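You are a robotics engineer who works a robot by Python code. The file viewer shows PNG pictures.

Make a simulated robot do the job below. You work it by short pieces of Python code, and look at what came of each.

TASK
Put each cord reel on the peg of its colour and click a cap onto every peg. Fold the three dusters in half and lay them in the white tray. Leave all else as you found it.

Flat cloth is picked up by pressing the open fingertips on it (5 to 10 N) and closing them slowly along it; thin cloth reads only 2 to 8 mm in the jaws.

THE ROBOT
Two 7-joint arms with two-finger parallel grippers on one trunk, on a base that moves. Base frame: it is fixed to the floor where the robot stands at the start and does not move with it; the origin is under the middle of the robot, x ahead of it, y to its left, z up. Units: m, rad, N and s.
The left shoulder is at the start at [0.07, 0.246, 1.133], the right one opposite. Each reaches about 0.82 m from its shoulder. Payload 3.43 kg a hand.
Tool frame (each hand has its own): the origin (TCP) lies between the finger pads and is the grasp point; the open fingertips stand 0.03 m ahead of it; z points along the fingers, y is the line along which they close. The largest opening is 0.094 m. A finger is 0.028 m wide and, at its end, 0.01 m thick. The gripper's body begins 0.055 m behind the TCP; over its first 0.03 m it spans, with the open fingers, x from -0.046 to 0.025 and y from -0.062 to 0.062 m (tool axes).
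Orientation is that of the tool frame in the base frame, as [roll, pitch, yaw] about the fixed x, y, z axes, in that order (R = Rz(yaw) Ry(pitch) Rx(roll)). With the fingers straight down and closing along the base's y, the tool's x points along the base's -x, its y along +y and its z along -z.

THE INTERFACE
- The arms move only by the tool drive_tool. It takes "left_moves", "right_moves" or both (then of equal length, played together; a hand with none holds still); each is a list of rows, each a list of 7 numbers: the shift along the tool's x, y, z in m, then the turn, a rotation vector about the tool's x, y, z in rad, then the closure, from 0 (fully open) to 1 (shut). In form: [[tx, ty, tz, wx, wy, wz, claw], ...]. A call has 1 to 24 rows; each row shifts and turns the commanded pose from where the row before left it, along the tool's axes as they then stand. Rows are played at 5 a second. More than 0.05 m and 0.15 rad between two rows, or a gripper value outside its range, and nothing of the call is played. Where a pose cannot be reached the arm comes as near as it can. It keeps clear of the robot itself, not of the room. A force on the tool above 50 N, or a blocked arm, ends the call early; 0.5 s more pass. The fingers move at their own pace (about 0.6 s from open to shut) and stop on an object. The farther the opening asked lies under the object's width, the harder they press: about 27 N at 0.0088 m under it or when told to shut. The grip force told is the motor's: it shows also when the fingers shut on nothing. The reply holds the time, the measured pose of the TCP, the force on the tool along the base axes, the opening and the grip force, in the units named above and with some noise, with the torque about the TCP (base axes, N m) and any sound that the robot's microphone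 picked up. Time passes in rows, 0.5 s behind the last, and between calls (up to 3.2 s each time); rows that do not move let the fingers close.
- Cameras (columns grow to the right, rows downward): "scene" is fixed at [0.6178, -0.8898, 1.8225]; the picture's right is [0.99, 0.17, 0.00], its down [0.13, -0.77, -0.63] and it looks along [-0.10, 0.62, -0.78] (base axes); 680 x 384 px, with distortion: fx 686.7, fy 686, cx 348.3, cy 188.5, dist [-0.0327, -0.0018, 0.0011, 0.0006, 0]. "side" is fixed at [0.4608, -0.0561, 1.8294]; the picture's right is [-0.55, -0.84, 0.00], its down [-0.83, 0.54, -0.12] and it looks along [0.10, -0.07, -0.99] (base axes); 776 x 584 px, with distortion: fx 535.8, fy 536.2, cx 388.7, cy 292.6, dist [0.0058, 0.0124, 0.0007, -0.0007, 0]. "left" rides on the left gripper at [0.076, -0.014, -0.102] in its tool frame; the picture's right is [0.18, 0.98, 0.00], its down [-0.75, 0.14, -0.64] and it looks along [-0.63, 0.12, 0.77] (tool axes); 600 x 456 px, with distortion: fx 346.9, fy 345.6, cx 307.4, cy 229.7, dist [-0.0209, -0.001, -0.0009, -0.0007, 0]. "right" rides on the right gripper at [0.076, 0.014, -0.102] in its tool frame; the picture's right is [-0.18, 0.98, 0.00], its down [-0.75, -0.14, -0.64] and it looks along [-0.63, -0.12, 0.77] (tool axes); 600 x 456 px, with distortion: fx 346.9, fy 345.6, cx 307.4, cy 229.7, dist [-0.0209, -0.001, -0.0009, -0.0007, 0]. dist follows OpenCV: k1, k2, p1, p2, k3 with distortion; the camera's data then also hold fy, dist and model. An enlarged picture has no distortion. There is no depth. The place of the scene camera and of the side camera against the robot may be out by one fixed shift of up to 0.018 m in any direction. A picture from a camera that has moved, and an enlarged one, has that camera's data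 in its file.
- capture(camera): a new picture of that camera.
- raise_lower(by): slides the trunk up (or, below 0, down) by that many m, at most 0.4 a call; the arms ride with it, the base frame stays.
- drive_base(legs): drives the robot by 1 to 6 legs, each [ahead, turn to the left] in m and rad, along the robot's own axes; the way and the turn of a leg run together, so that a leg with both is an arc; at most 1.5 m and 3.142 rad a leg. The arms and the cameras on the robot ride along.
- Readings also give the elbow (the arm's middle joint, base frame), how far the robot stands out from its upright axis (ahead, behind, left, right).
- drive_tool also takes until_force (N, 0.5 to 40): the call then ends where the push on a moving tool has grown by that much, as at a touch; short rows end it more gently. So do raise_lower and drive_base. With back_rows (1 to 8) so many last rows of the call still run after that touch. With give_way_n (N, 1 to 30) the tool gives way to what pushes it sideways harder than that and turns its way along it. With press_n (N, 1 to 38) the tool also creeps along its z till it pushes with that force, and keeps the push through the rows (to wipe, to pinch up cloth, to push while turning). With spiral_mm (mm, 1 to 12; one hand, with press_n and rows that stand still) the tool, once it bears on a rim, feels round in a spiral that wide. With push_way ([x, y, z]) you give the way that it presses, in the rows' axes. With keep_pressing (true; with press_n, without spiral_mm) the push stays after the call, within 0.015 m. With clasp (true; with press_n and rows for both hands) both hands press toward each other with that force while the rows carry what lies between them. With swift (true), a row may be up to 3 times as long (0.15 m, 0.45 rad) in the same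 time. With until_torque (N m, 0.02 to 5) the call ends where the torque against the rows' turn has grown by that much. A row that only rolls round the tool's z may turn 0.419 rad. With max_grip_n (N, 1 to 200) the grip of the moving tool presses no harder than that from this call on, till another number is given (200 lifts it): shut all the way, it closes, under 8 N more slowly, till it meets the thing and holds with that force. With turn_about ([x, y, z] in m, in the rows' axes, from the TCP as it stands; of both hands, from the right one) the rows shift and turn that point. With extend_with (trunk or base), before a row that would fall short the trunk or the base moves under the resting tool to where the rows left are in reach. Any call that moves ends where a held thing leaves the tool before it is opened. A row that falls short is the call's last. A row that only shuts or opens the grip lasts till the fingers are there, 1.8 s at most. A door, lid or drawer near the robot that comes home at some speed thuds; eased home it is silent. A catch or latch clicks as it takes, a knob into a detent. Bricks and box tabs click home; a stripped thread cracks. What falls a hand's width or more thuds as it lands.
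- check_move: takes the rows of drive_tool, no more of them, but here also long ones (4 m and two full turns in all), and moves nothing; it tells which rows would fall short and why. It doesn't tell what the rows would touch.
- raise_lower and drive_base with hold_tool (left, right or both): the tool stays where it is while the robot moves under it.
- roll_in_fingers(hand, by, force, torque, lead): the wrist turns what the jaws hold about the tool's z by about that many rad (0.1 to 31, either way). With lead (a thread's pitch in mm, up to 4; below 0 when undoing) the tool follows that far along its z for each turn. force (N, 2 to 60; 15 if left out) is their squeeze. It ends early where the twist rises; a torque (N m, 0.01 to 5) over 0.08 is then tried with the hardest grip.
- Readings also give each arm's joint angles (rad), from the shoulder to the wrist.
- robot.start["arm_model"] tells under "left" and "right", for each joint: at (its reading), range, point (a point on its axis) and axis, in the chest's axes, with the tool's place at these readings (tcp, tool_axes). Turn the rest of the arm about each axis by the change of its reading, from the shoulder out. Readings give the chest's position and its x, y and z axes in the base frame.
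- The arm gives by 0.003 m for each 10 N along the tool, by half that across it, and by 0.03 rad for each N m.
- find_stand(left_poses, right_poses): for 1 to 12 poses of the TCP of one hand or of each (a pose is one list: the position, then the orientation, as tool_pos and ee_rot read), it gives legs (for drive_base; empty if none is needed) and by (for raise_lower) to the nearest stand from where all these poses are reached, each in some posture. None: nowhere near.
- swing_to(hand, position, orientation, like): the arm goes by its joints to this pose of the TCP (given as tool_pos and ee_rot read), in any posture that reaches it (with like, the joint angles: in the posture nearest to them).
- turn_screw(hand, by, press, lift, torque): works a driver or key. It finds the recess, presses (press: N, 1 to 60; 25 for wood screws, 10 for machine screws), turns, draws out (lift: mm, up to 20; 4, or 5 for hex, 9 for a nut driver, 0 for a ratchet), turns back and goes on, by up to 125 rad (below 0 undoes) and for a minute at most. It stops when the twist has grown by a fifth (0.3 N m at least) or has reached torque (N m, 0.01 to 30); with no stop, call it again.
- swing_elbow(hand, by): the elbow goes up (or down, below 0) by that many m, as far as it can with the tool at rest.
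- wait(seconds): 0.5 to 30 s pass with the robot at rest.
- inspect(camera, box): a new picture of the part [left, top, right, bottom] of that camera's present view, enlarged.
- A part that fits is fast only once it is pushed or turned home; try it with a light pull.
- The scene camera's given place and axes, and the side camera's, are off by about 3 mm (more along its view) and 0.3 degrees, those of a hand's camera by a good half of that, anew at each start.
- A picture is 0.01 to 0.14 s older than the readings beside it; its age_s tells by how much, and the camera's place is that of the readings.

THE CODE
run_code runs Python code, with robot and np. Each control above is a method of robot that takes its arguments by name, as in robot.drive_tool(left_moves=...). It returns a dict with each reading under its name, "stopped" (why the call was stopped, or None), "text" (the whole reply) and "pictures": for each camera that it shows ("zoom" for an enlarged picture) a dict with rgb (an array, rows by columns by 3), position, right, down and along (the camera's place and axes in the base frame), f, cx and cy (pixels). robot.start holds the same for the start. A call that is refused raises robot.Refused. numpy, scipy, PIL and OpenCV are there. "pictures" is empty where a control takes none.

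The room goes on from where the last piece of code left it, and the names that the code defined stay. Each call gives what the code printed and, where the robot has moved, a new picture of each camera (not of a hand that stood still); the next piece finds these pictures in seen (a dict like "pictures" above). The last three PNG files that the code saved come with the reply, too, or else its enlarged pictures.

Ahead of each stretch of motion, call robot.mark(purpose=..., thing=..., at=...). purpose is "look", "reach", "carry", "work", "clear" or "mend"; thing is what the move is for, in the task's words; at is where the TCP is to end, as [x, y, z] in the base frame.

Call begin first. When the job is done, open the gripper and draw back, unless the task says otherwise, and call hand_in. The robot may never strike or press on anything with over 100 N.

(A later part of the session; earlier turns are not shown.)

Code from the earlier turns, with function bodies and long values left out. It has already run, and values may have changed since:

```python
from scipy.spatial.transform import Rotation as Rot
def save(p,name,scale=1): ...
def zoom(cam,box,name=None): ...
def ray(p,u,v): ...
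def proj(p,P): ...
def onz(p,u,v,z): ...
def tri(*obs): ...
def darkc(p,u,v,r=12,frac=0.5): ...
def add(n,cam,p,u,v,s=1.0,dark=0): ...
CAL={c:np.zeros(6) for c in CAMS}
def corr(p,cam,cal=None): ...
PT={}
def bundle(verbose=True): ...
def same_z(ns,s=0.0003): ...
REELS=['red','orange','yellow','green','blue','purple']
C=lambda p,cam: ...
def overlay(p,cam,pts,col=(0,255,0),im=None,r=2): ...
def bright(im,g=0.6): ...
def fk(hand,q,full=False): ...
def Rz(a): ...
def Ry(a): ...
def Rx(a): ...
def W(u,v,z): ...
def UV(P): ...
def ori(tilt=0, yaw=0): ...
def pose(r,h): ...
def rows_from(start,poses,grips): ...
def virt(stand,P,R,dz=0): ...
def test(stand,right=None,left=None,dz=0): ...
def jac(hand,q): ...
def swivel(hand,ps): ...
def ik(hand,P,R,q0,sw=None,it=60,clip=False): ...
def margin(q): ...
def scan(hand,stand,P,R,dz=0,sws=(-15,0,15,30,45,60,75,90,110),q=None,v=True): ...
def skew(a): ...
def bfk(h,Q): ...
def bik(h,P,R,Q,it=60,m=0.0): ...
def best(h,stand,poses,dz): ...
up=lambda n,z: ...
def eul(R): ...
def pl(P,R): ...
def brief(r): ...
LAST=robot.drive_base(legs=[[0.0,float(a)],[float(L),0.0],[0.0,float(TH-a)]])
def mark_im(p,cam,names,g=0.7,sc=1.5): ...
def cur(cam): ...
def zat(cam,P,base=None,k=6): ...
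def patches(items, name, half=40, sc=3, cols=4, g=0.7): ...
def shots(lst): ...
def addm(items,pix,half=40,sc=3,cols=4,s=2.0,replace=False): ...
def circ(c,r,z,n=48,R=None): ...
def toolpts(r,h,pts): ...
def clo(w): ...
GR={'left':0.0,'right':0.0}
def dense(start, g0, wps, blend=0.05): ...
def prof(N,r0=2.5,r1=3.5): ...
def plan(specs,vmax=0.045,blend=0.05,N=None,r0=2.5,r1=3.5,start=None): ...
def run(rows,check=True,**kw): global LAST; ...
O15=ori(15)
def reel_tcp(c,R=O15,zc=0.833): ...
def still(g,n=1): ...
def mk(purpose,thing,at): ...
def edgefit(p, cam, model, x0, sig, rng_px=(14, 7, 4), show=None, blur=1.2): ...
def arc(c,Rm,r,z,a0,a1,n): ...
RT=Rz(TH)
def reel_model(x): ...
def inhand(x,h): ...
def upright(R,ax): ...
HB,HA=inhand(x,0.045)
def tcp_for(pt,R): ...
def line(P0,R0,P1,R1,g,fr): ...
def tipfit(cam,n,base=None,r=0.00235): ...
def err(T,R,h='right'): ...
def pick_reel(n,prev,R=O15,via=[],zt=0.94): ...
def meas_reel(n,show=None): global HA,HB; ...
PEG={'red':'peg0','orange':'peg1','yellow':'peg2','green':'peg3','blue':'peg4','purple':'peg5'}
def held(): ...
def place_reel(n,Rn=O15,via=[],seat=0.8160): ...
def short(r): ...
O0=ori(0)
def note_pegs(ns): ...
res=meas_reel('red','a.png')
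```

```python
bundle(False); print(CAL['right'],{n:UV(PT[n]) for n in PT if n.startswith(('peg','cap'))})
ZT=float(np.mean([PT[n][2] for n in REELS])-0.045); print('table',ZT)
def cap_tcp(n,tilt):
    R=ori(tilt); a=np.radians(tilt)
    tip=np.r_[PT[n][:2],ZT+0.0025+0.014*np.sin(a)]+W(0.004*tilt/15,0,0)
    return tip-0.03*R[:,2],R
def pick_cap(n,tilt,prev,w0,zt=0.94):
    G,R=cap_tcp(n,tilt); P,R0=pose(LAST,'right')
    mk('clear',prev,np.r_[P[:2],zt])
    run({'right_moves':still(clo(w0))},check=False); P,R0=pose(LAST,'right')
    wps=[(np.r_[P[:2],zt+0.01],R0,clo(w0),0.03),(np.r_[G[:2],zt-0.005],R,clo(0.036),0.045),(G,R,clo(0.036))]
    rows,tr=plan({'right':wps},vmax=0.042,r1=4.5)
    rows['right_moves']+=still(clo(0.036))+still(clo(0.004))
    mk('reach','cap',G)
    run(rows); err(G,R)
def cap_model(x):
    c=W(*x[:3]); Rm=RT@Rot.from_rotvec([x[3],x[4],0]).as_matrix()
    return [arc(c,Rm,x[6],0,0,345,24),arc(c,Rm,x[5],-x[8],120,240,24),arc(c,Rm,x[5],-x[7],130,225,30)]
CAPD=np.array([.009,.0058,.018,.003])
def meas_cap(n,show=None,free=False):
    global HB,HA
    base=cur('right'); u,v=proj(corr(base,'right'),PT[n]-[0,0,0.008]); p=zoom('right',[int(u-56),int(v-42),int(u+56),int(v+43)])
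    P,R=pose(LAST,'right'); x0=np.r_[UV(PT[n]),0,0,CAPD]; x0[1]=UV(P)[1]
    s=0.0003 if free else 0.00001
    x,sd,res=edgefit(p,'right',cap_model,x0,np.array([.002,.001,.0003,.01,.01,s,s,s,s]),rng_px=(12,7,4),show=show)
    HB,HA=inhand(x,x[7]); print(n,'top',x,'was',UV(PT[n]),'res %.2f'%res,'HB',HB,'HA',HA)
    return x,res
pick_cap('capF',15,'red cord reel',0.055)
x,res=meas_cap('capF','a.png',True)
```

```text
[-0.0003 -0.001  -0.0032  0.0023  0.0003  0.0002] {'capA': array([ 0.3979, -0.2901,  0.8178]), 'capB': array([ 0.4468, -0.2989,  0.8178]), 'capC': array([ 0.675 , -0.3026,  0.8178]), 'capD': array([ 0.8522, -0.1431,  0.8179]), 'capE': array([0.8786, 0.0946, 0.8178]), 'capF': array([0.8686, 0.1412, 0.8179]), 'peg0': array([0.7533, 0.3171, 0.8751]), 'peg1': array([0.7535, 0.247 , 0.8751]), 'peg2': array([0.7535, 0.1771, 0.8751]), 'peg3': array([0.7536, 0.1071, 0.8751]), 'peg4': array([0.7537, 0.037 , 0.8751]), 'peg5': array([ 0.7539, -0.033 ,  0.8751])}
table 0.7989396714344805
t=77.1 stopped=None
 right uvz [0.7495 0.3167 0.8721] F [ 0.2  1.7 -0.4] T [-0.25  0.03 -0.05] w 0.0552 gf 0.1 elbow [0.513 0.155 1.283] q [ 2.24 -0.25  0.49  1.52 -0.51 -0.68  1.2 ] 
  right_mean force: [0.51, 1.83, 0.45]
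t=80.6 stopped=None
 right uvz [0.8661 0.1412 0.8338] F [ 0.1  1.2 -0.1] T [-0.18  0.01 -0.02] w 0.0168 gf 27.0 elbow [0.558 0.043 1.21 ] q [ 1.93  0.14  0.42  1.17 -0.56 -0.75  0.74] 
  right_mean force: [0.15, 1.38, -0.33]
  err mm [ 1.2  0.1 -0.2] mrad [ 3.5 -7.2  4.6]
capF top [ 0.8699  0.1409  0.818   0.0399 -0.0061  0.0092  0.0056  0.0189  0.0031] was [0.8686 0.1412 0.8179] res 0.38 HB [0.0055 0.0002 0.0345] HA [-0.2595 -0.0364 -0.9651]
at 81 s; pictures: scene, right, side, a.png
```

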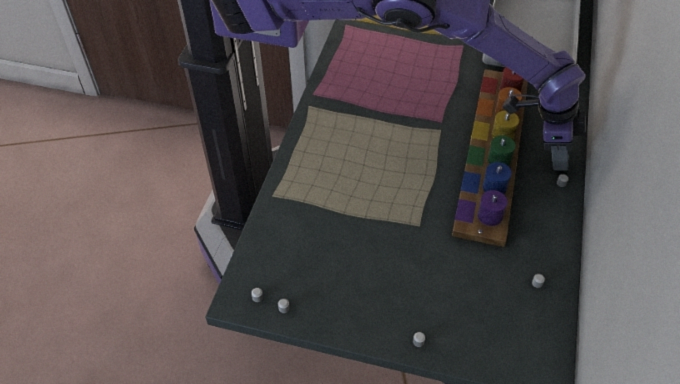

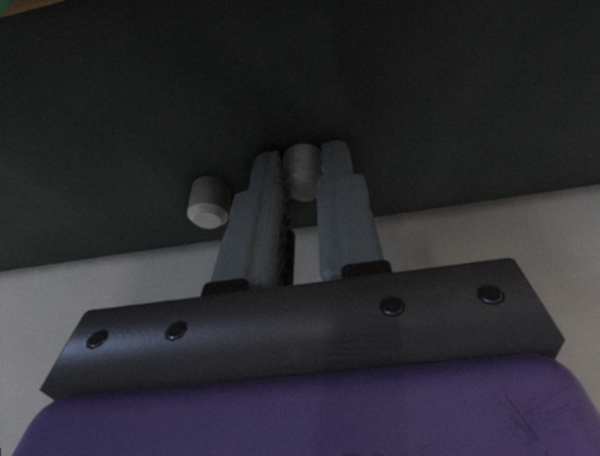

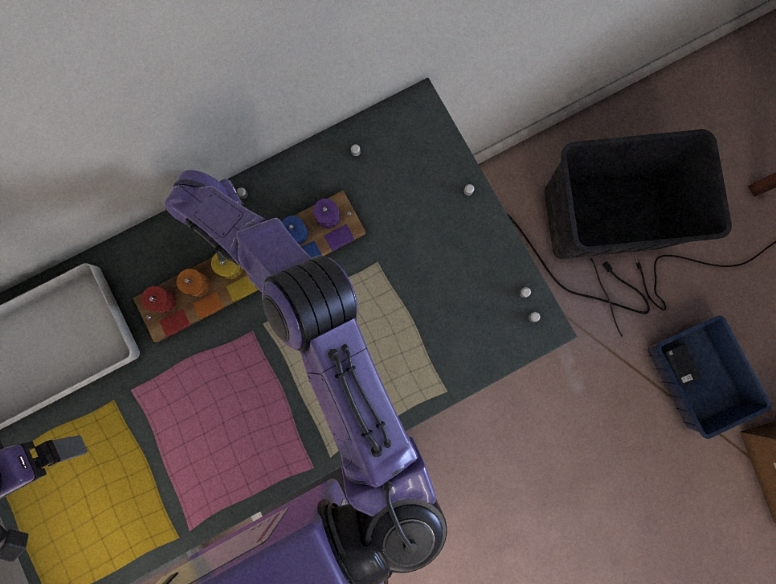

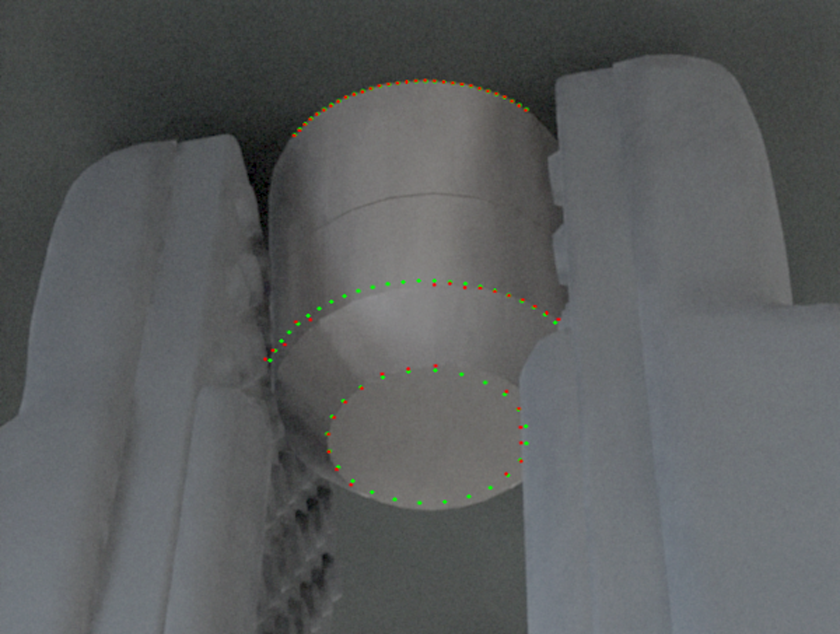

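```python
def cap_free_model(x):
    c=W(*x[:3]); return [arc(c,RT,x[4],0,0,345,24),arc(c,RT,x[3],-x[6],80,220,24),arc(c,RT,x[3],-x[5],90,225,30)]
p=zat('right',PT['capE']-[0,0,0.008])
x,sd,res=edgefit(p,'right',cap_free_model,np.r_[UV(PT['capE']),.009,.006,.019,.003],np.array([.002,.002,.0002,.001,.001,.001,.001]),rng_px=(12,7,4),show='b.png'); print(x,sd*1000,res)
CAPD=x[3:].copy()
def cap_model(x):
    c=W(*x[:3]); Rm=RT@Rot.from_rotvec([x[3],x[4],0]).as_matrix()
    return [arc(c,Rm,x[6],0,-35,35,14),arc(c,Rm,x[6],0,140,260,14),arc(c,Rm,x[5],-x[8],130,225,16),arc(c,Rm,x[5],-x[7],130,235,30)]
def meas_cap(n,show=None,x0=None):
    global HB,HA
    P,R=pose(LAST,'right')
    if x0 is None: x0=np.r_[UV(PT[n]),0,0]; x0[1]=UV(P)[1]
    base=cur('right'); u,v=proj(corr(base,'right'),W(*x0[:3])-[0,0,0.008]); p=zoom('right',[int(u-56),int(v-42),int(u+56),int(v+43)])
    m=lambda x:cap_model(np.r_[x,CAPD])
    x,sd,res=edgefit(p,'right',m,x0,np.array([.002,.001,.0002,.003,.01]),rng_px=(16,8,4),show=show)
    HB,HA=inhand(x,CAPD[2]); print(n,'top',x,'was',x0,'res %.2f'%res,'HB',HB,'HA',HA)
    return x,res
meas_cap('capF','a.png')
```

```text
[0.8793 0.0946 0.8178 0.009  0.006  0.0191 0.0031] [0.2454 0.13   0.1985 0.0431 0.0296 0.0715 0.0545] 0.15168126221783934
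capF top [0.8695 0.1414 0.8185 0.0003 0.0039] was [0.8686 0.1412 0.8179 0.     0.    ] res 0.11 HB [0.0059 0.0001 0.0341] HA [-0.2695  0.0031 -0.963 ]
at 81 s; pictures: b.png, a.png
```

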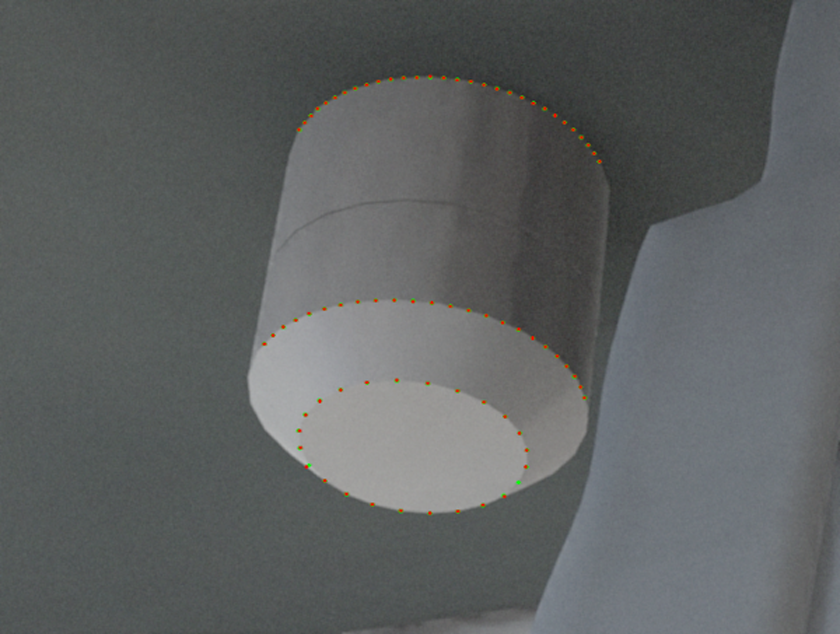

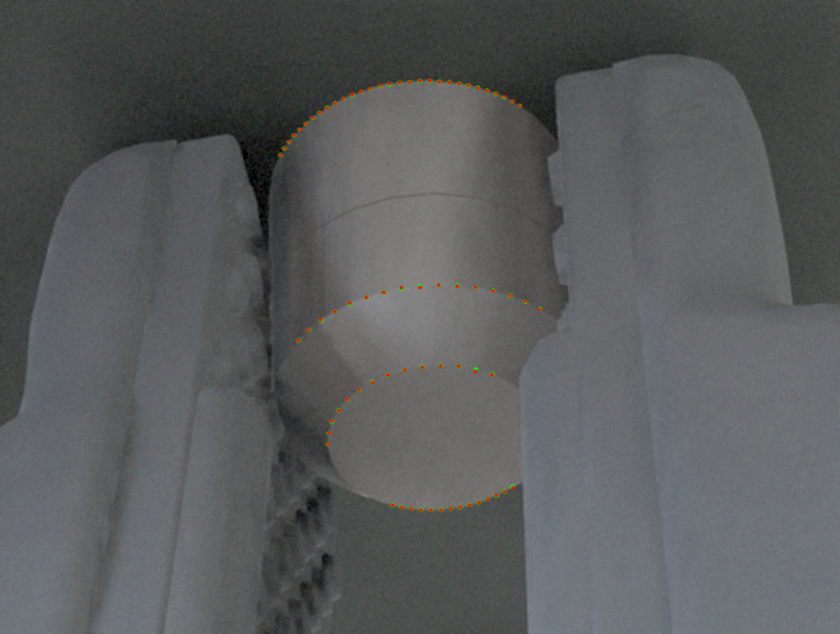

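```python
PT['capE']=W(0.8793,0.0946,0.8178)
def hover_cap(peg,colour,tilt):
    Rp=upright(ori(tilt),HA); T=tcp_for(PT[peg]+[0,0,0.004],Rp); g=GR['right']; P,R=pose(LAST,'right')
    wps=[(np.r_[P[:2],T[2]+0.028],R,g,0.05),(T+[0,0,0.026],Rp,g,0.03),(T,Rp,g)]
    rows,tr=plan({'right':wps},vmax=0.042,r1=4)
    mk('carry','cap for the %s peg'%colour,T)
    run(rows); err(T,Rp)
    b,a=held(); print('  off',UV(PT[peg]-b)*1000,'axis',UV(a))
hover_cap('peg0','red',15)
note_pegs(['peg1'])
b,a=held(); hb0=HB.copy()
x,res=meas_cap('held','a.png',x0=np.r_[UV(b+a*CAPD[2]),-UV(a)[1],UV(a)[0]])
```

```text
t=83.3 stopped=None
 right uvz [0.7504 0.3172 0.9146] F [ 0.2  1.1 -0.2] T [-0.16  0.03 -0.02] w 0.0172 gf 27.1 elbow [0.503 0.14  1.305] q [ 2.32 -0.19  0.54  1.55 -0.48 -0.75  1.19]
  err mm [0.6 0.3 1.1] mrad [0.3 3.9 4.6]
  off [-0.4986 -0.3343 -5.1324] axis [ 0.0039 -0.0003  1.    ]
   peg1 [0.5 0.7] px res 0.49
held top [0.754  0.3174 0.8993 0.001  0.0059] was [0.7539 0.3174 0.8993 0.0003 0.0039] res 0.14 HB [0.0058 0.     0.0341] HA [-0.2714  0.0025 -0.9625]
at 83 s; pictures: scene, right, side, a.png
```

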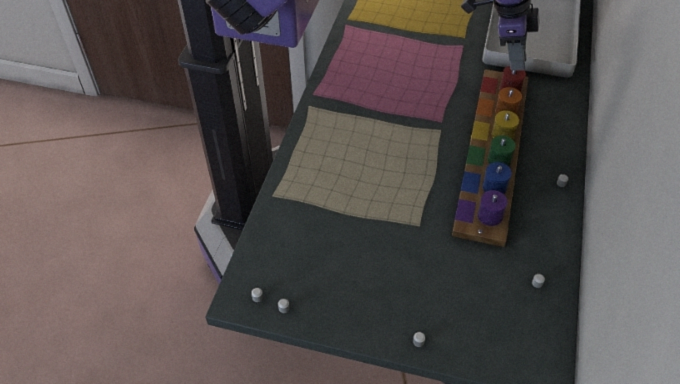

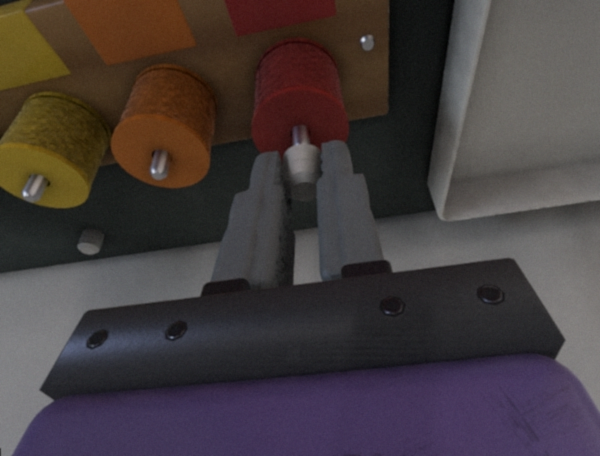

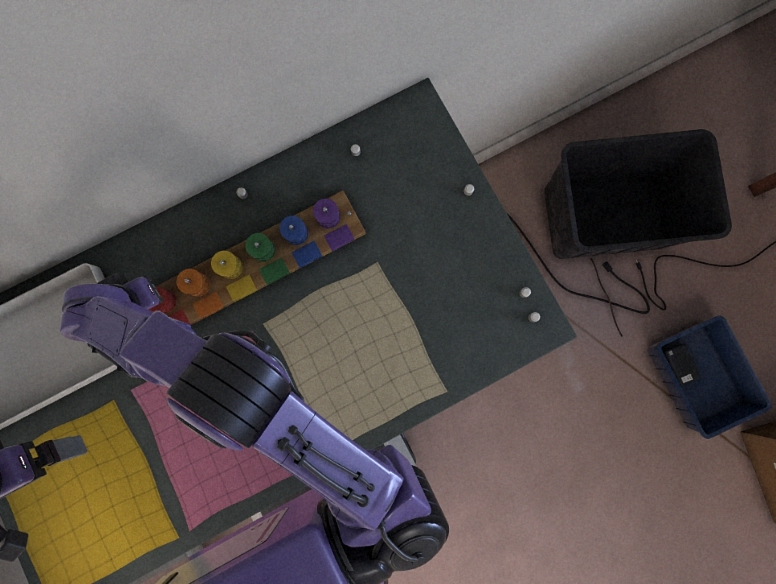

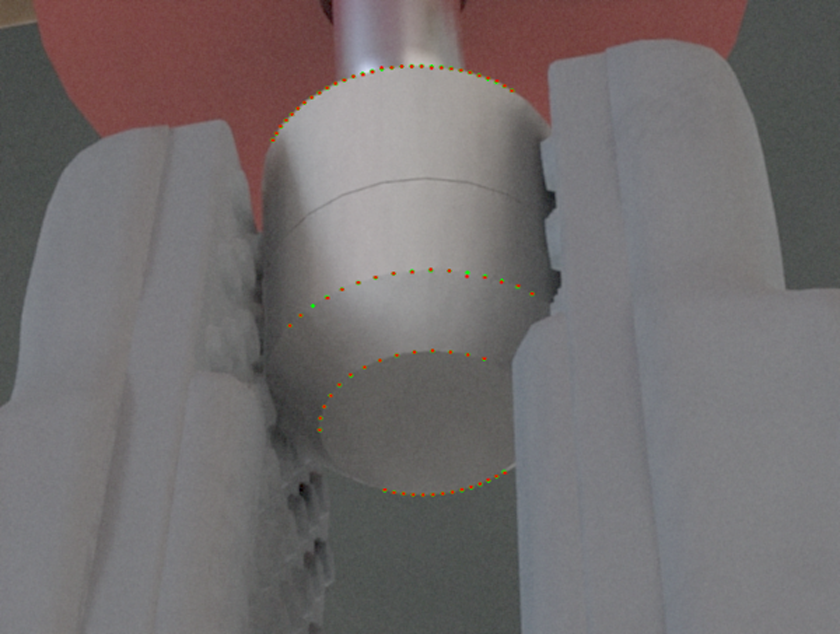

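```python
def press_cap(peg,colour,zend=0.858,F=18,step=0.002):
    P,R=pose(LAST,'right'); b,a=held(); d=(PT[peg]-b)*[1,1,0]; g=GR['right']
    n=int(np.ceil((b[2]-zend)/step))
    poses=[(P+d-[0,0,(b[2]-zend)*(k+1)/n],R) for k in range(n)]
    mk('work','cap on the %s peg'%colour,P+d-[0,0,b[2]-0.866])
    run({'right_moves':rows_from((P,R),poses,[g]*n)},until_force=F)
    b,a=held(); print('  bottom',UV(b),'axis',UV(a))
press_cap('peg0','red')
print(LAST['text'])
b,a=held()
x,res=meas_cap('held','a.png',x0=np.r_[UV(b+a*CAPD[2]),-UV(a)[1],UV(a)[0]])
```

```text
t=86.0 stopped=None
 right uvz [0.7499 0.3169 0.9001] F [ 0.8  1.3 16.1] T [-0.22 -0.04 -0.06] w 0.0172 gf 27.3 elbow [0.506 0.147 1.298] q [ 2.29 -0.22  0.52  1.54 -0.5  -0.7   1.19] 
  heard: snap
  bottom [0.7537 0.3171 0.8657] axis [-0.0031 -0.0029  1.    ]
time: 86.0
left_tool_pos: [0.5995, 0.4494, 1.0506]
left_ee_rot: [3.142, 0.0, 3.053]
left_ft_force: [0.2, 0.6, -0.3]
left_ft_torque: [-0.08, 0.02, 0.0]
left_grip_width: 0.094
left_grip_force: 0.0
left_joint angles: [2.902, 0.74, 0.578, 2.32, -0.415, -1.41, 1.349]
left_elbow: [0.421, 0.712, 1.345]
right_tool_pos: [0.7747, 0.2503, 0.9001]
right_ee_rot: [3.136, 0.278, 3.056]
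right_ft_force: [0.9, 1.2, 16.1]
right_ft_torque: [-0.22, -0.02, -0.06]
right_grip_width: 0.0172
right_grip_force: 27.3
right_joint angles: [2.293, -0.218, 0.515, 1.545, -0.499, -0.703, 1.19]
right_elbow: [0.517, 0.102, 1.298]
right joints allow a turn about the tool's z of: [0.524, -4.712]
trunk travel left (down, up): [-0.713, 0.127]
robot x, y, heading: [0.2341, 0.2981, -0.085]
stands out: [0.57, 0.27, 0.51, 0.31]
chest position: [0.2343, 0.2972, 1.1328]
chest axes: [[0.9961, -0.0878, 0.0018], [0.0878, 0.9961, -0.0001], [-0.0018, 0.0002, 1.0]]
heard: snap
held top [0.7536 0.3172 0.8849 0.0029 0.001 ] was [ 0.7536  0.317   0.8848  0.0029 -0.0031] res 0.19 HB [0.0059 0.0001 0.034 ] HA [-0.2754  0.0025 -0.9613]
at 86 s; pictures: scene, right, side, a.png
```

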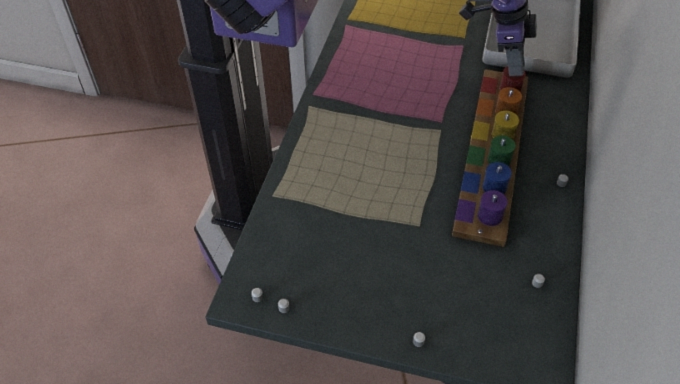

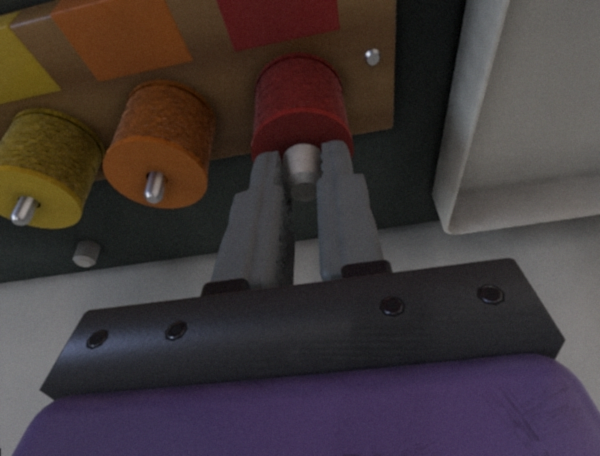

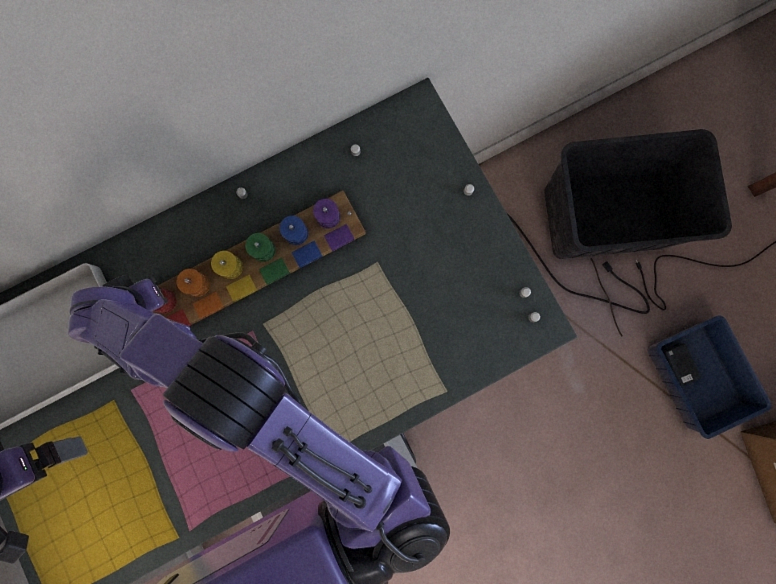

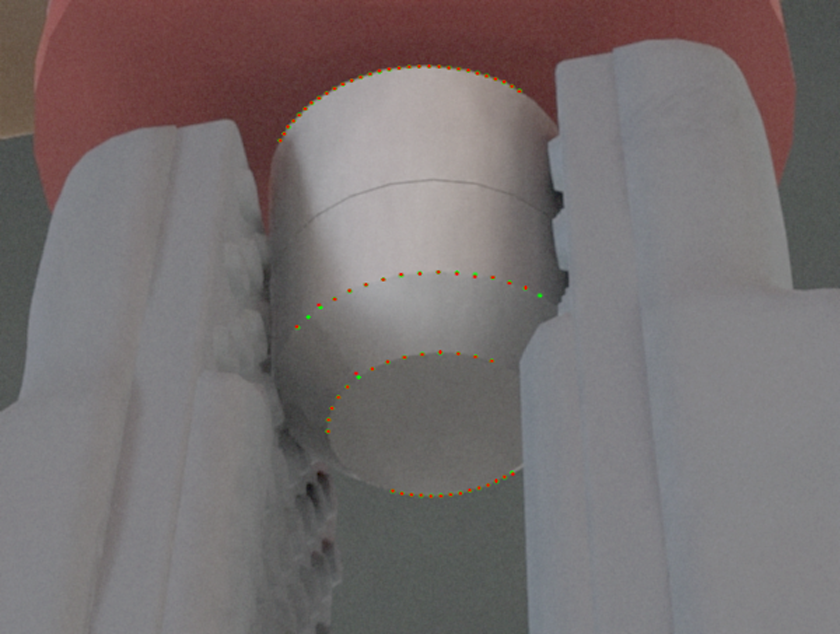

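```python
def pull_cap(colour,zend=0.858,extra=0.0016):
    P,R=pose(LAST,'right'); b,a=held(); z0=b[2]; F0=LAST['right_ft_force'][2]; g=GR['right']
    tot=(z0-zend)+extra
    poses=[(P+[0,0,tot*f],R) for f in (0.4,0.7,0.88,1.0)]
    mk('work','cap on the %s peg'%colour,P)
    run({'right_moves':rows_from((P,R),poses,[g]*4)},check=False,until_force=float(F0+6))
    b,a=held(); F=LAST['right_ft_force'][2]; print('  rose %.1f mm, Fz %.1f'%((b[2]-z0)*1000,F))
    return b[2]-z0,F
pull_cap('red')
```

```text
t=87.1 stopped=None
 right uvz [0.7501 0.3169 0.9   ] F [ 1.4  2.2 -0.8] T [-0.28 -0.08 -0.05] w 0.0172 gf 27.3 elbow [0.505 0.147 1.299] q [ 2.3  -0.22  0.52  1.55 -0.49 -0.71  1.19]
  rose -0.1 mm, Fz -0.8
at 87 s; pictures: scene, side
```

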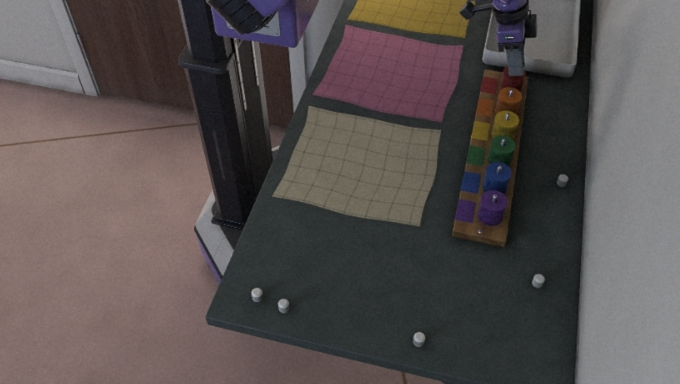

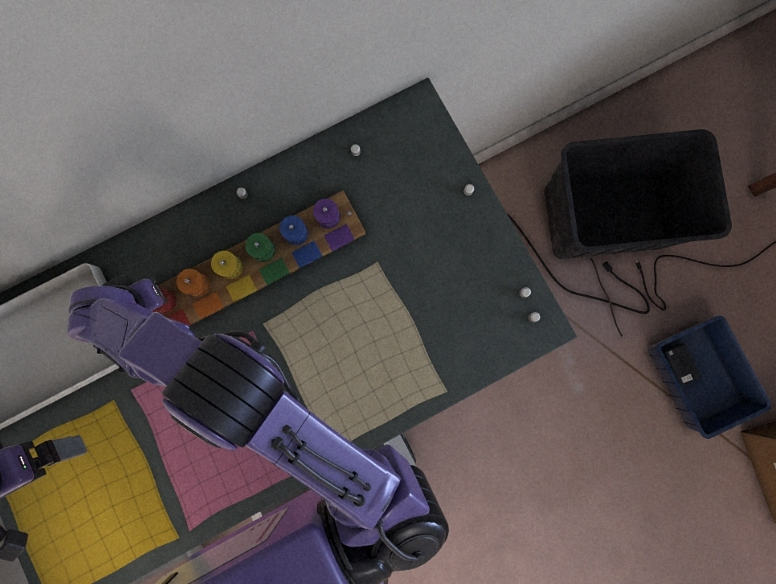

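```python
P,R=pose(LAST,'right'); z0=P[2]
run({'right_moves':rows_from((P,R),[(P+[0,0,0.0008],R),(P+[0,0,0.0016],R)],[GR['right']]*2)},check=False,until_force=5)
print('rose',(pose(LAST,'right')[0][2]-z0)*1000)
```

```text
t=88.4 stopped=stopped in row 2 (right hand): the force on the tool changed by as much as was asked; the commanded pose now lies on the row's line, as far along as the tool got
 right uvz [0.7501 0.3169 0.9001] F [ 0.9  2.  -3. ] T [-0.27 -0.02 -0.06] w 0.0172 gf 27.0 elbow [0.505 0.147 1.299] q [ 2.3  -0.22  0.52  1.55 -0.49 -0.71  1.18] 
  stopped in row 2 (right hand): the force on the tool changed by as much as was asked; the commanded pose now lies on the row's line, as far along as the tool got
rose 0.09999999999998899
at 88 s; pictures: scene, side
```

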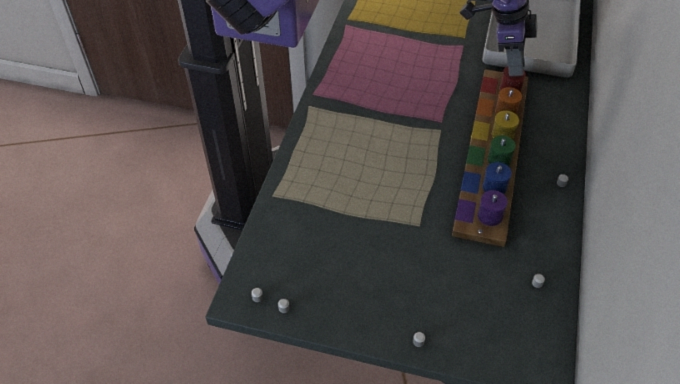

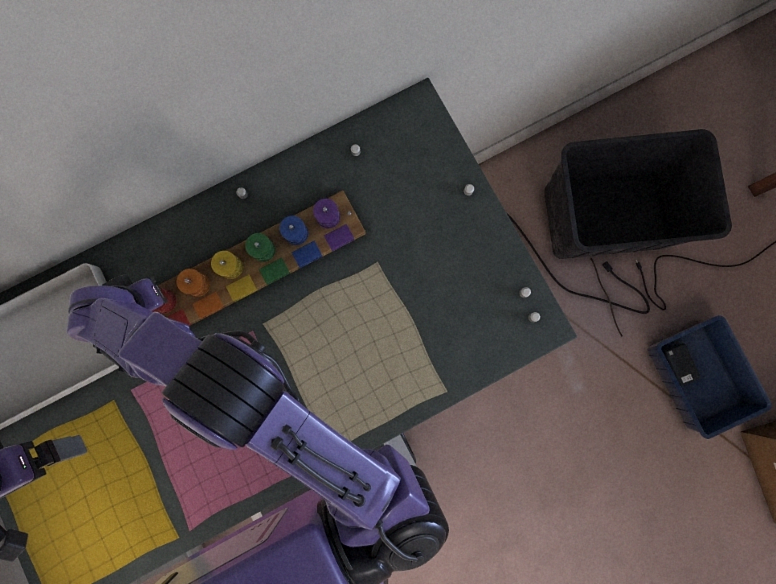

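```python
def pull_cap(colour,zend=0.858,extra=0.003):
    P,R=pose(LAST,'right'); b,a=held(); z0=b[2]; F0=LAST['right_ft_force'][2]; g=GR['right']
    tot=(z0-zend)+extra if not LAST['stopped'] else max(F0,0)*0.00055+0.002
    poses=[(P+[0,0,tot*f],R) for f in (0.35,0.65,0.82,0.92,1.0)]
    mk('work','cap on the %s peg'%colour,P)
    run({'right_moves':rows_from((P,R),poses,[g]*5)},check=False,until_force=float(F0+6))
    b,a=held(); F=LAST['right_ft_force'][2]; print('  rose %.1f mm, Fz %.1f'%((b[2]-z0)*1000,F))
    return b[2]-z0,F
def do_cap(n,tilt,colour,prev,nb):
    peg=PEG[colour]
    pick_cap(n,tilt,'cap on the %s peg'%prev,0.034,zt=0.945)
    if LAST['stopped'] or not 0.014<LAST['right_grip_width']<0.02: return 'grip?'
    x,res=meas_cap(n,'a.png')
    if res>0.4 or abs(x[4])>0.03: return 'fit?'
    hover_cap(peg,colour,tilt); note_pegs(nb)
    b,a=held()
    if LAST['stopped'] or np.linalg.norm((PT[peg]-b)[:2])>0.002: return 'hover?'
    press_cap(peg,colour,F=20)
    if 'snap' not in LAST['text'] or held()[0][2]>0.8672: return 'press?'
    return pull_cap(colour)
print(do_cap('capE',15,'orange','red',['peg2']))
```

```text
t=89.0 stopped=None
 right uvz [0.7494 0.3157 0.9013] F [ 0.   1.9 -0.5] T [-0.27 -0.01 -0.04] w 0.0340 gf 0.1 elbow [0.505 0.147 1.3  ] q [ 2.3  -0.22  0.52  1.55 -0.48 -0.72  1.19] 
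  right_mean force: [0.61, 1.85, -1.5]
t=92.6 stopped=None
 right uvz [0.8771 0.0956 0.8327] F [-0.3  1.8  0.4] T [-0.25 -0.   -0.05] w 0.0168 gf 26.7 elbow [0.558 0.018 1.199] q [ 1.9   0.22  0.43  1.12 -0.54 -0.79  0.63] 
  right_mean force: [0.01, 1.57, 0.01]
  err mm [ 1.6  1.  -1.3] mrad [5.4 1.8 3.1]
capE top [0.8794 0.0958 0.8192 0.0009 0.0064] was [0.8793 0.0956 0.8178 0.     0.    ] res 0.21 HB [0.0063 0.     0.0321] HA [-0.2632  0.0045 -0.9647]
t=95.3 stopped=None
 right uvz [0.7507 0.2473 0.9114] F [ 0.2  1.3 -0.4] T [-0.19  0.02 -0.03] w 0.0168 gf 26.7 elbow [0.499 0.101 1.321] q [ 2.37 -0.06  0.45  1.7  -0.54 -0.65  1.08]
  err mm [-0.4  0.4 -0.2] mrad [ 0.9 -0.6  1.1]
  off [ 0.3638 -0.4374 -3.758 ] axis [-0.0006 -0.0009  1.    ]
   peg2 [ 2.1 -0.2] px res 0.50
t=97.8 stopped=None
 right uvz [0.7511 0.2468 0.8983] F [ 2.8  0.4 17.4] T [-0.22  0.14 -0.05] w 0.0168 gf 26.8 elbow [0.504 0.107 1.314] q [ 2.34 -0.09  0.43  1.69 -0.56 -0.6   1.08] 
  heard: snap
  bottom [0.7538 0.247  0.8657] axis [-0.0076 -0.0018  1.    ]
t=99.1 stopped=None
 right uvz [0.7514 0.2468 0.8983] F [ 2.4  2.8 -5.6] T [-0.16  0.04 -0.06] w 0.0168 gf 27.0 elbow [0.504 0.102 1.314] q [ 2.34 -0.07  0.44  1.7  -0.57 -0.62  1.1 ]
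  rose -0.0 mm, Fz -5.6
(np.float64(-1.7946935391699448e-05), -5.6)
at 99 s; pictures: scene, right, side, a.png
```

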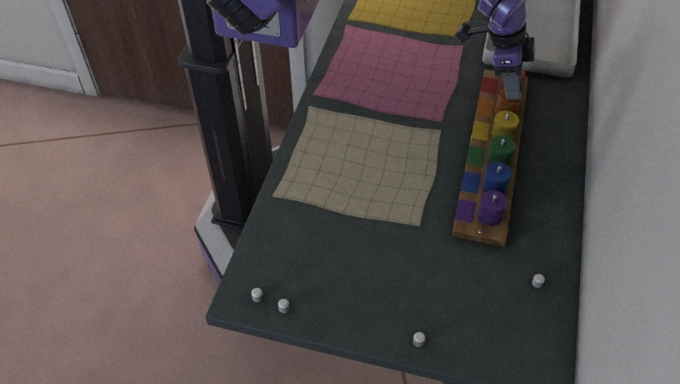

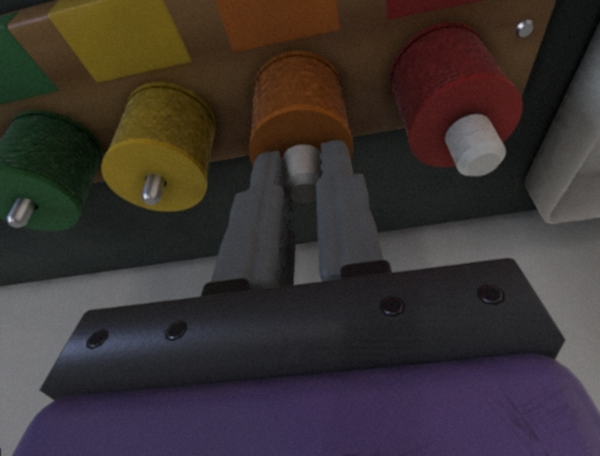

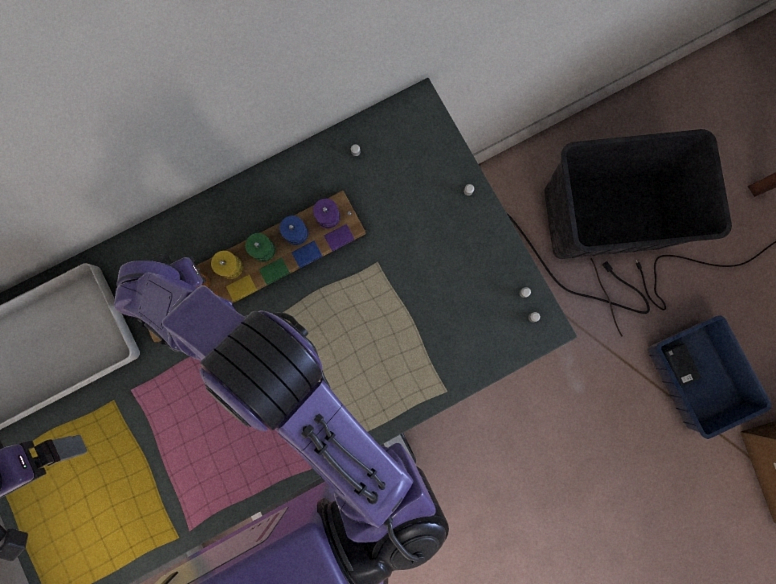

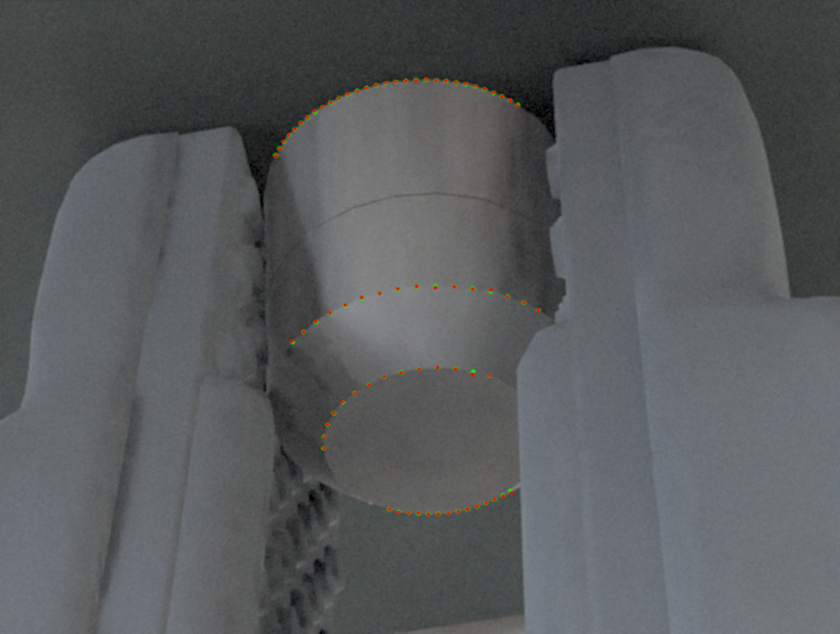

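```python
ZT=0.7996
pull_cap.__defaults__=(0.858,0.0023)
print(do_cap('capD',15,'yellow','orange',['peg3']))
```

```text
t=100.2 stopped=None
 right uvz [0.7516 0.2469 0.8983] F [0.7 1.6 0.4] T [-0.22  0.11 -0.04] w 0.0336 gf 0.0 elbow [0.505 0.103 1.313] q [ 2.34 -0.07  0.44  1.69 -0.57 -0.62  1.09] 
  right_mean force: [0.69, 1.58, 0.24]
t=104.5 stopped=None
 right uvz [ 0.8476 -0.1433  0.8383] F [0.4 1.4 0. ] T [-0.22  0.05 -0.04] w 0.0168 gf 27.2 elbow [ 0.506 -0.104  1.185] q [ 1.92  0.69  0.41  1.04 -0.5  -0.86  0.15] 
  right_mean force: [0.52, 1.63, 0.09]
  err mm [-0.8 -0.1  3.6] mrad [-3.5 -3.2 -1.3]
capD top [ 0.8522 -0.1432  0.8192 -0.0008  0.0069] was [ 0.8522 -0.1433  0.8179  0.      0.    ] res 0.10 HB [0.0057 0.0002 0.0381] HA [-0.2686 -0.0026 -0.9632]
t=107.8 stopped=None
 right uvz [0.7492 0.1768 0.9189] F [ 0.2  1.5 -0.2] T [-0.22  0.03 -0.03] w 0.0168 gf 26.7 elbow [0.489 0.051 1.332] q [ 2.43  0.1   0.38  1.81 -0.62 -0.62  1.  ]
  err mm [ 0.4 -0.2  1.6] mrad [-0.9  6.9 -1.3]
  off [-0.1338  0.2563 -5.6032] axis [0.0069 0.0008 1.    ]
   peg3 [ 0.4 -0.7] px res 0.52
t=110.6 stopped=None
 right uvz [0.749  0.1771 0.9039] F [ 0.9  0.3 16.7] T [-0.24 -0.08 -0.06] w 0.0168 gf 27.1 elbow [0.496 0.059 1.326] q [ 2.4   0.07  0.35  1.8  -0.65 -0.57  1.01] 
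  heard: snap
  bottom [0.7539 0.1771 0.8657] axis [-0.0041  0.0009  1.    ]
t=111.9 stopped=None
 right uvz [0.7493 0.1771 0.904 ] F [-0.9  1.9 -4.2] T [-0.2  -0.05 -0.07] w 0.0168 gf 26.8 elbow [0.496 0.057 1.326] q [ 2.4   0.08  0.36  1.8  -0.64 -0.58  1.  ]
  rose 0.0 mm, Fz -4.2
(np.float64(4.895562105267093e-05), -4.2)
at 112 s; pictures: scene, right, side, a.png
```

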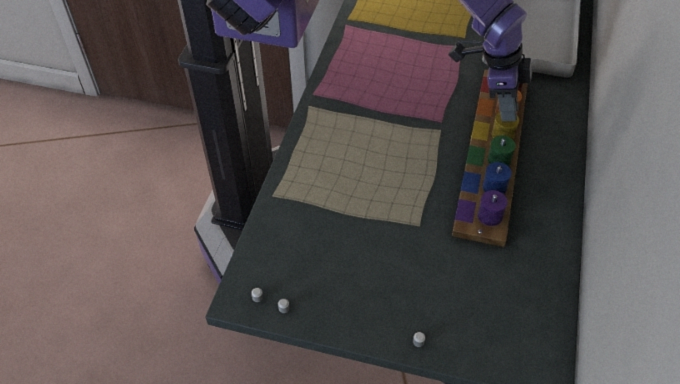

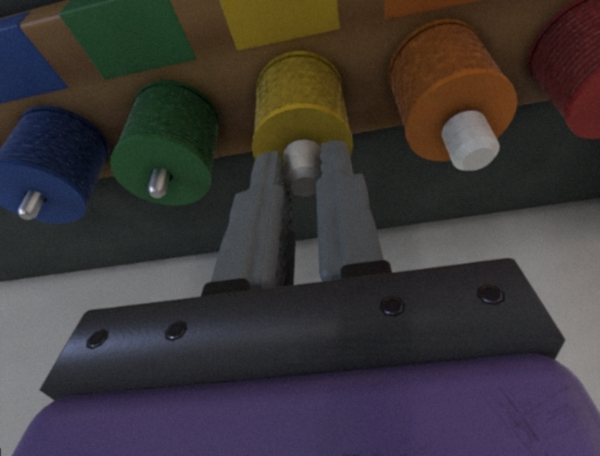

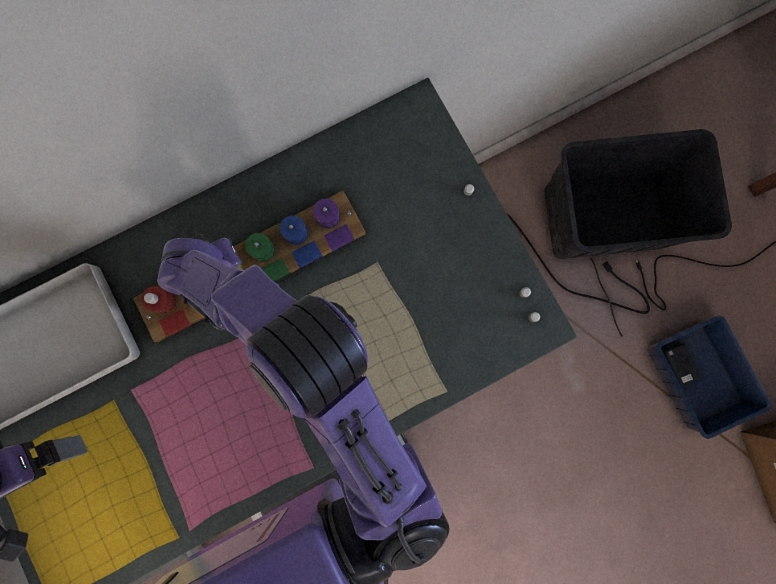

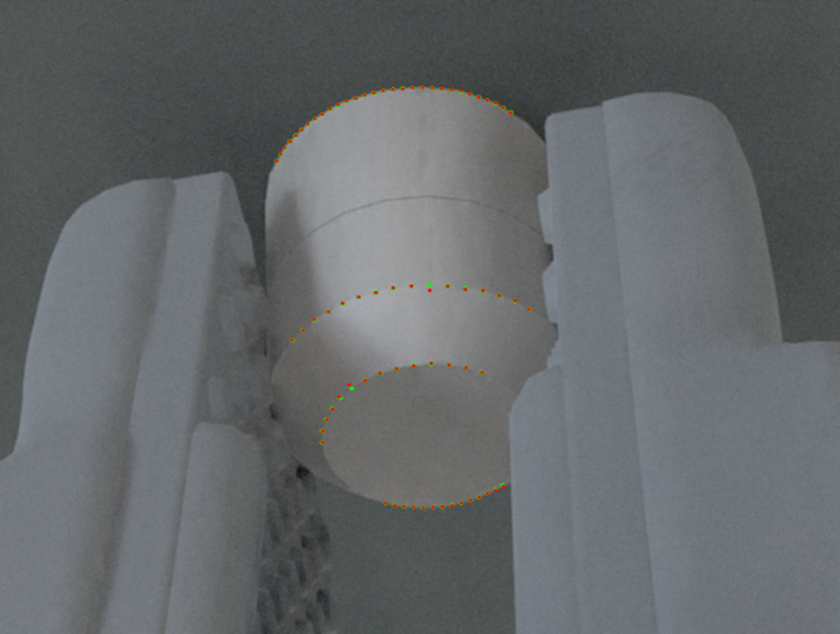

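```python
def pick_cap(n,tilt,prev,w0,zt=0.94):
    G,R=cap_tcp(n,tilt); P,R0=pose(LAST,'right'); st=(P+[0,0,0.0020],R0)
    mk('clear',prev,np.r_[P[:2],zt])
    run({'right_moves':still(clo(w0))},check=False)
    wps=[(np.r_[P[:2],zt+0.01],R0,clo(w0),0.03),(np.r_[G[:2],zt-0.005],R,clo(0.036),0.045),(G,R,clo(0.036))]
    rows,tr=plan({'right':wps},vmax=0.044,r1=4.5,start={'right':st})
    rows['right_moves']+=still(clo(0.036))+still(clo(0.004))
    mk('reach','cap',G)
    run(rows); err(G,R)
print(do_cap('capC',8,'green','yellow',['peg4']))
```

```text
t=112.4 stopped=None
 right uvz [0.749  0.1771 0.9062] F [-0.3  1.4 -0.8] T [-0.19 -0.07 -0.05] w 0.0336 gf 0.1 elbow [0.494 0.057 1.328] q [ 2.4   0.08  0.36  1.81 -0.64 -0.57  1.  ] 
  right_mean force: [-0.68, 1.67, -2.45]
t=117.0 stopped=None
 right uvz [ 0.6747 -0.3034  0.8319] F [ 0.3  0.9 -0.6] T [-0.12  0.04 -0.01] w 0.0168 gf 27.1 elbow [ 0.381 -0.195  1.194] q [ 2.36  1.16  0.05  1.28 -0.65 -0.98 -0.08] 
  right_mean force: [0.53, 0.98, -0.5]
  err mm [ 1.7 -0.9 -1.9] mrad [ 3.6 -1.4  2.2]
capC top [ 0.6757 -0.3034  0.8178 -0.0039 -0.0812] was [ 0.675  -0.3034  0.8178  0.      0.    ] res 0.47 HB [ 0.0021 -0.0002  0.0332] HA [-0.0598  0.0076 -0.9982]
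fit?
at 117 s; pictures: scene, right, side, a.png
```

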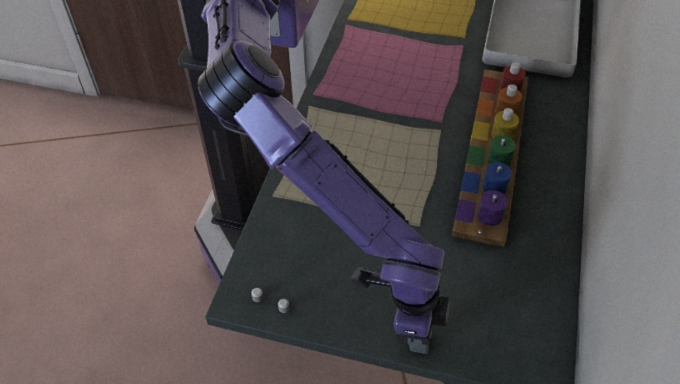

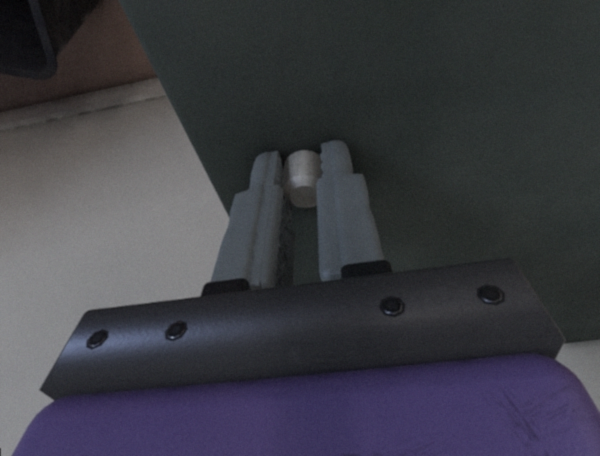

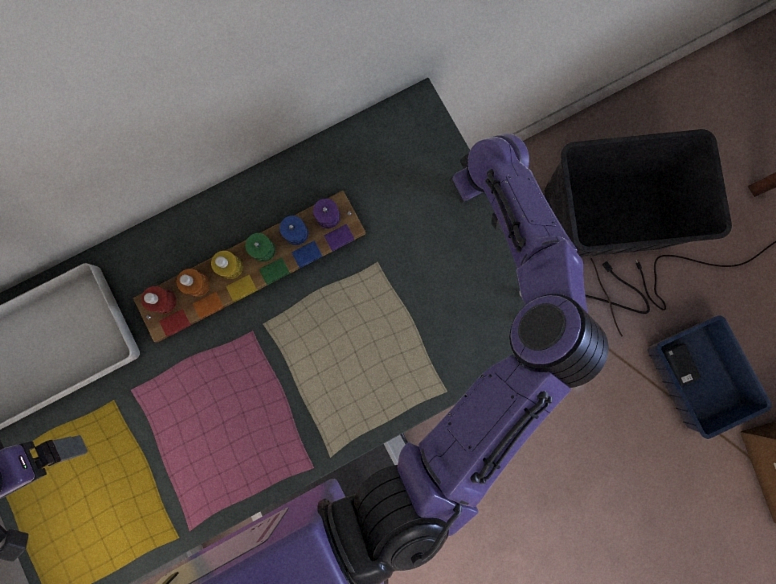

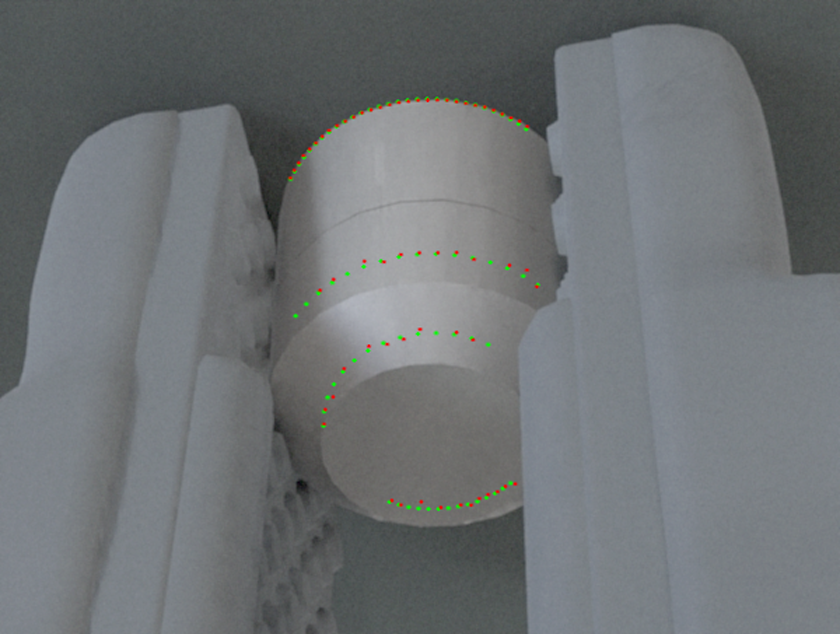

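```python
def meas_cap(n,show=None,x0=None):
    global HB,HA
    P,R=pose(LAST,'right')
    if x0 is None: x0=np.r_[UV(PT[n]),0,0]; x0[1]=UV(P)[1]; x0[2]=0.8186
    base=cur('right'); u,v=proj(corr(base,'right'),W(*x0[:3])-[0,0,0.008]); p=zoom('right',[int(u-56),int(v-42),int(u+56),int(v+43)])
    m=lambda x:cap_model(np.r_[x,CAPD]); sg=np.array([.002,.001,.0003,.003,.01]); c=[]
    for du in (-.003,-.002,-.001,0,.001,.002,.003):
        x,sd,res=edgefit(p,'right',m,x0+[du,0,0,0,0],sg,rng_px=(12,6,4)); c.append((res+5*abs(x[4]),du))
    du=min(c)[1]
    x,sd,res=edgefit(p,'right',m,x0+[du,0,0,0,0],sg,rng_px=(12,6,4),show=show)
    HB,HA=inhand(x,CAPD[2]); print(n,'top',x,'was',x0,'res %.2f'%res,'HB',HB,'HA',HA)
    return x,res
x,res=meas_cap('capC','a.png')
```

```text
capC top [ 0.6753 -0.3034  0.8203  0.0181  0.0048] was [ 0.675  -0.3034  0.8186  0.      0.    ] res 0.32 HB [0.0039 0.0003 0.0304] HA [-0.1452 -0.0146 -0.9893]
at 117 s; pictures: a.png
```

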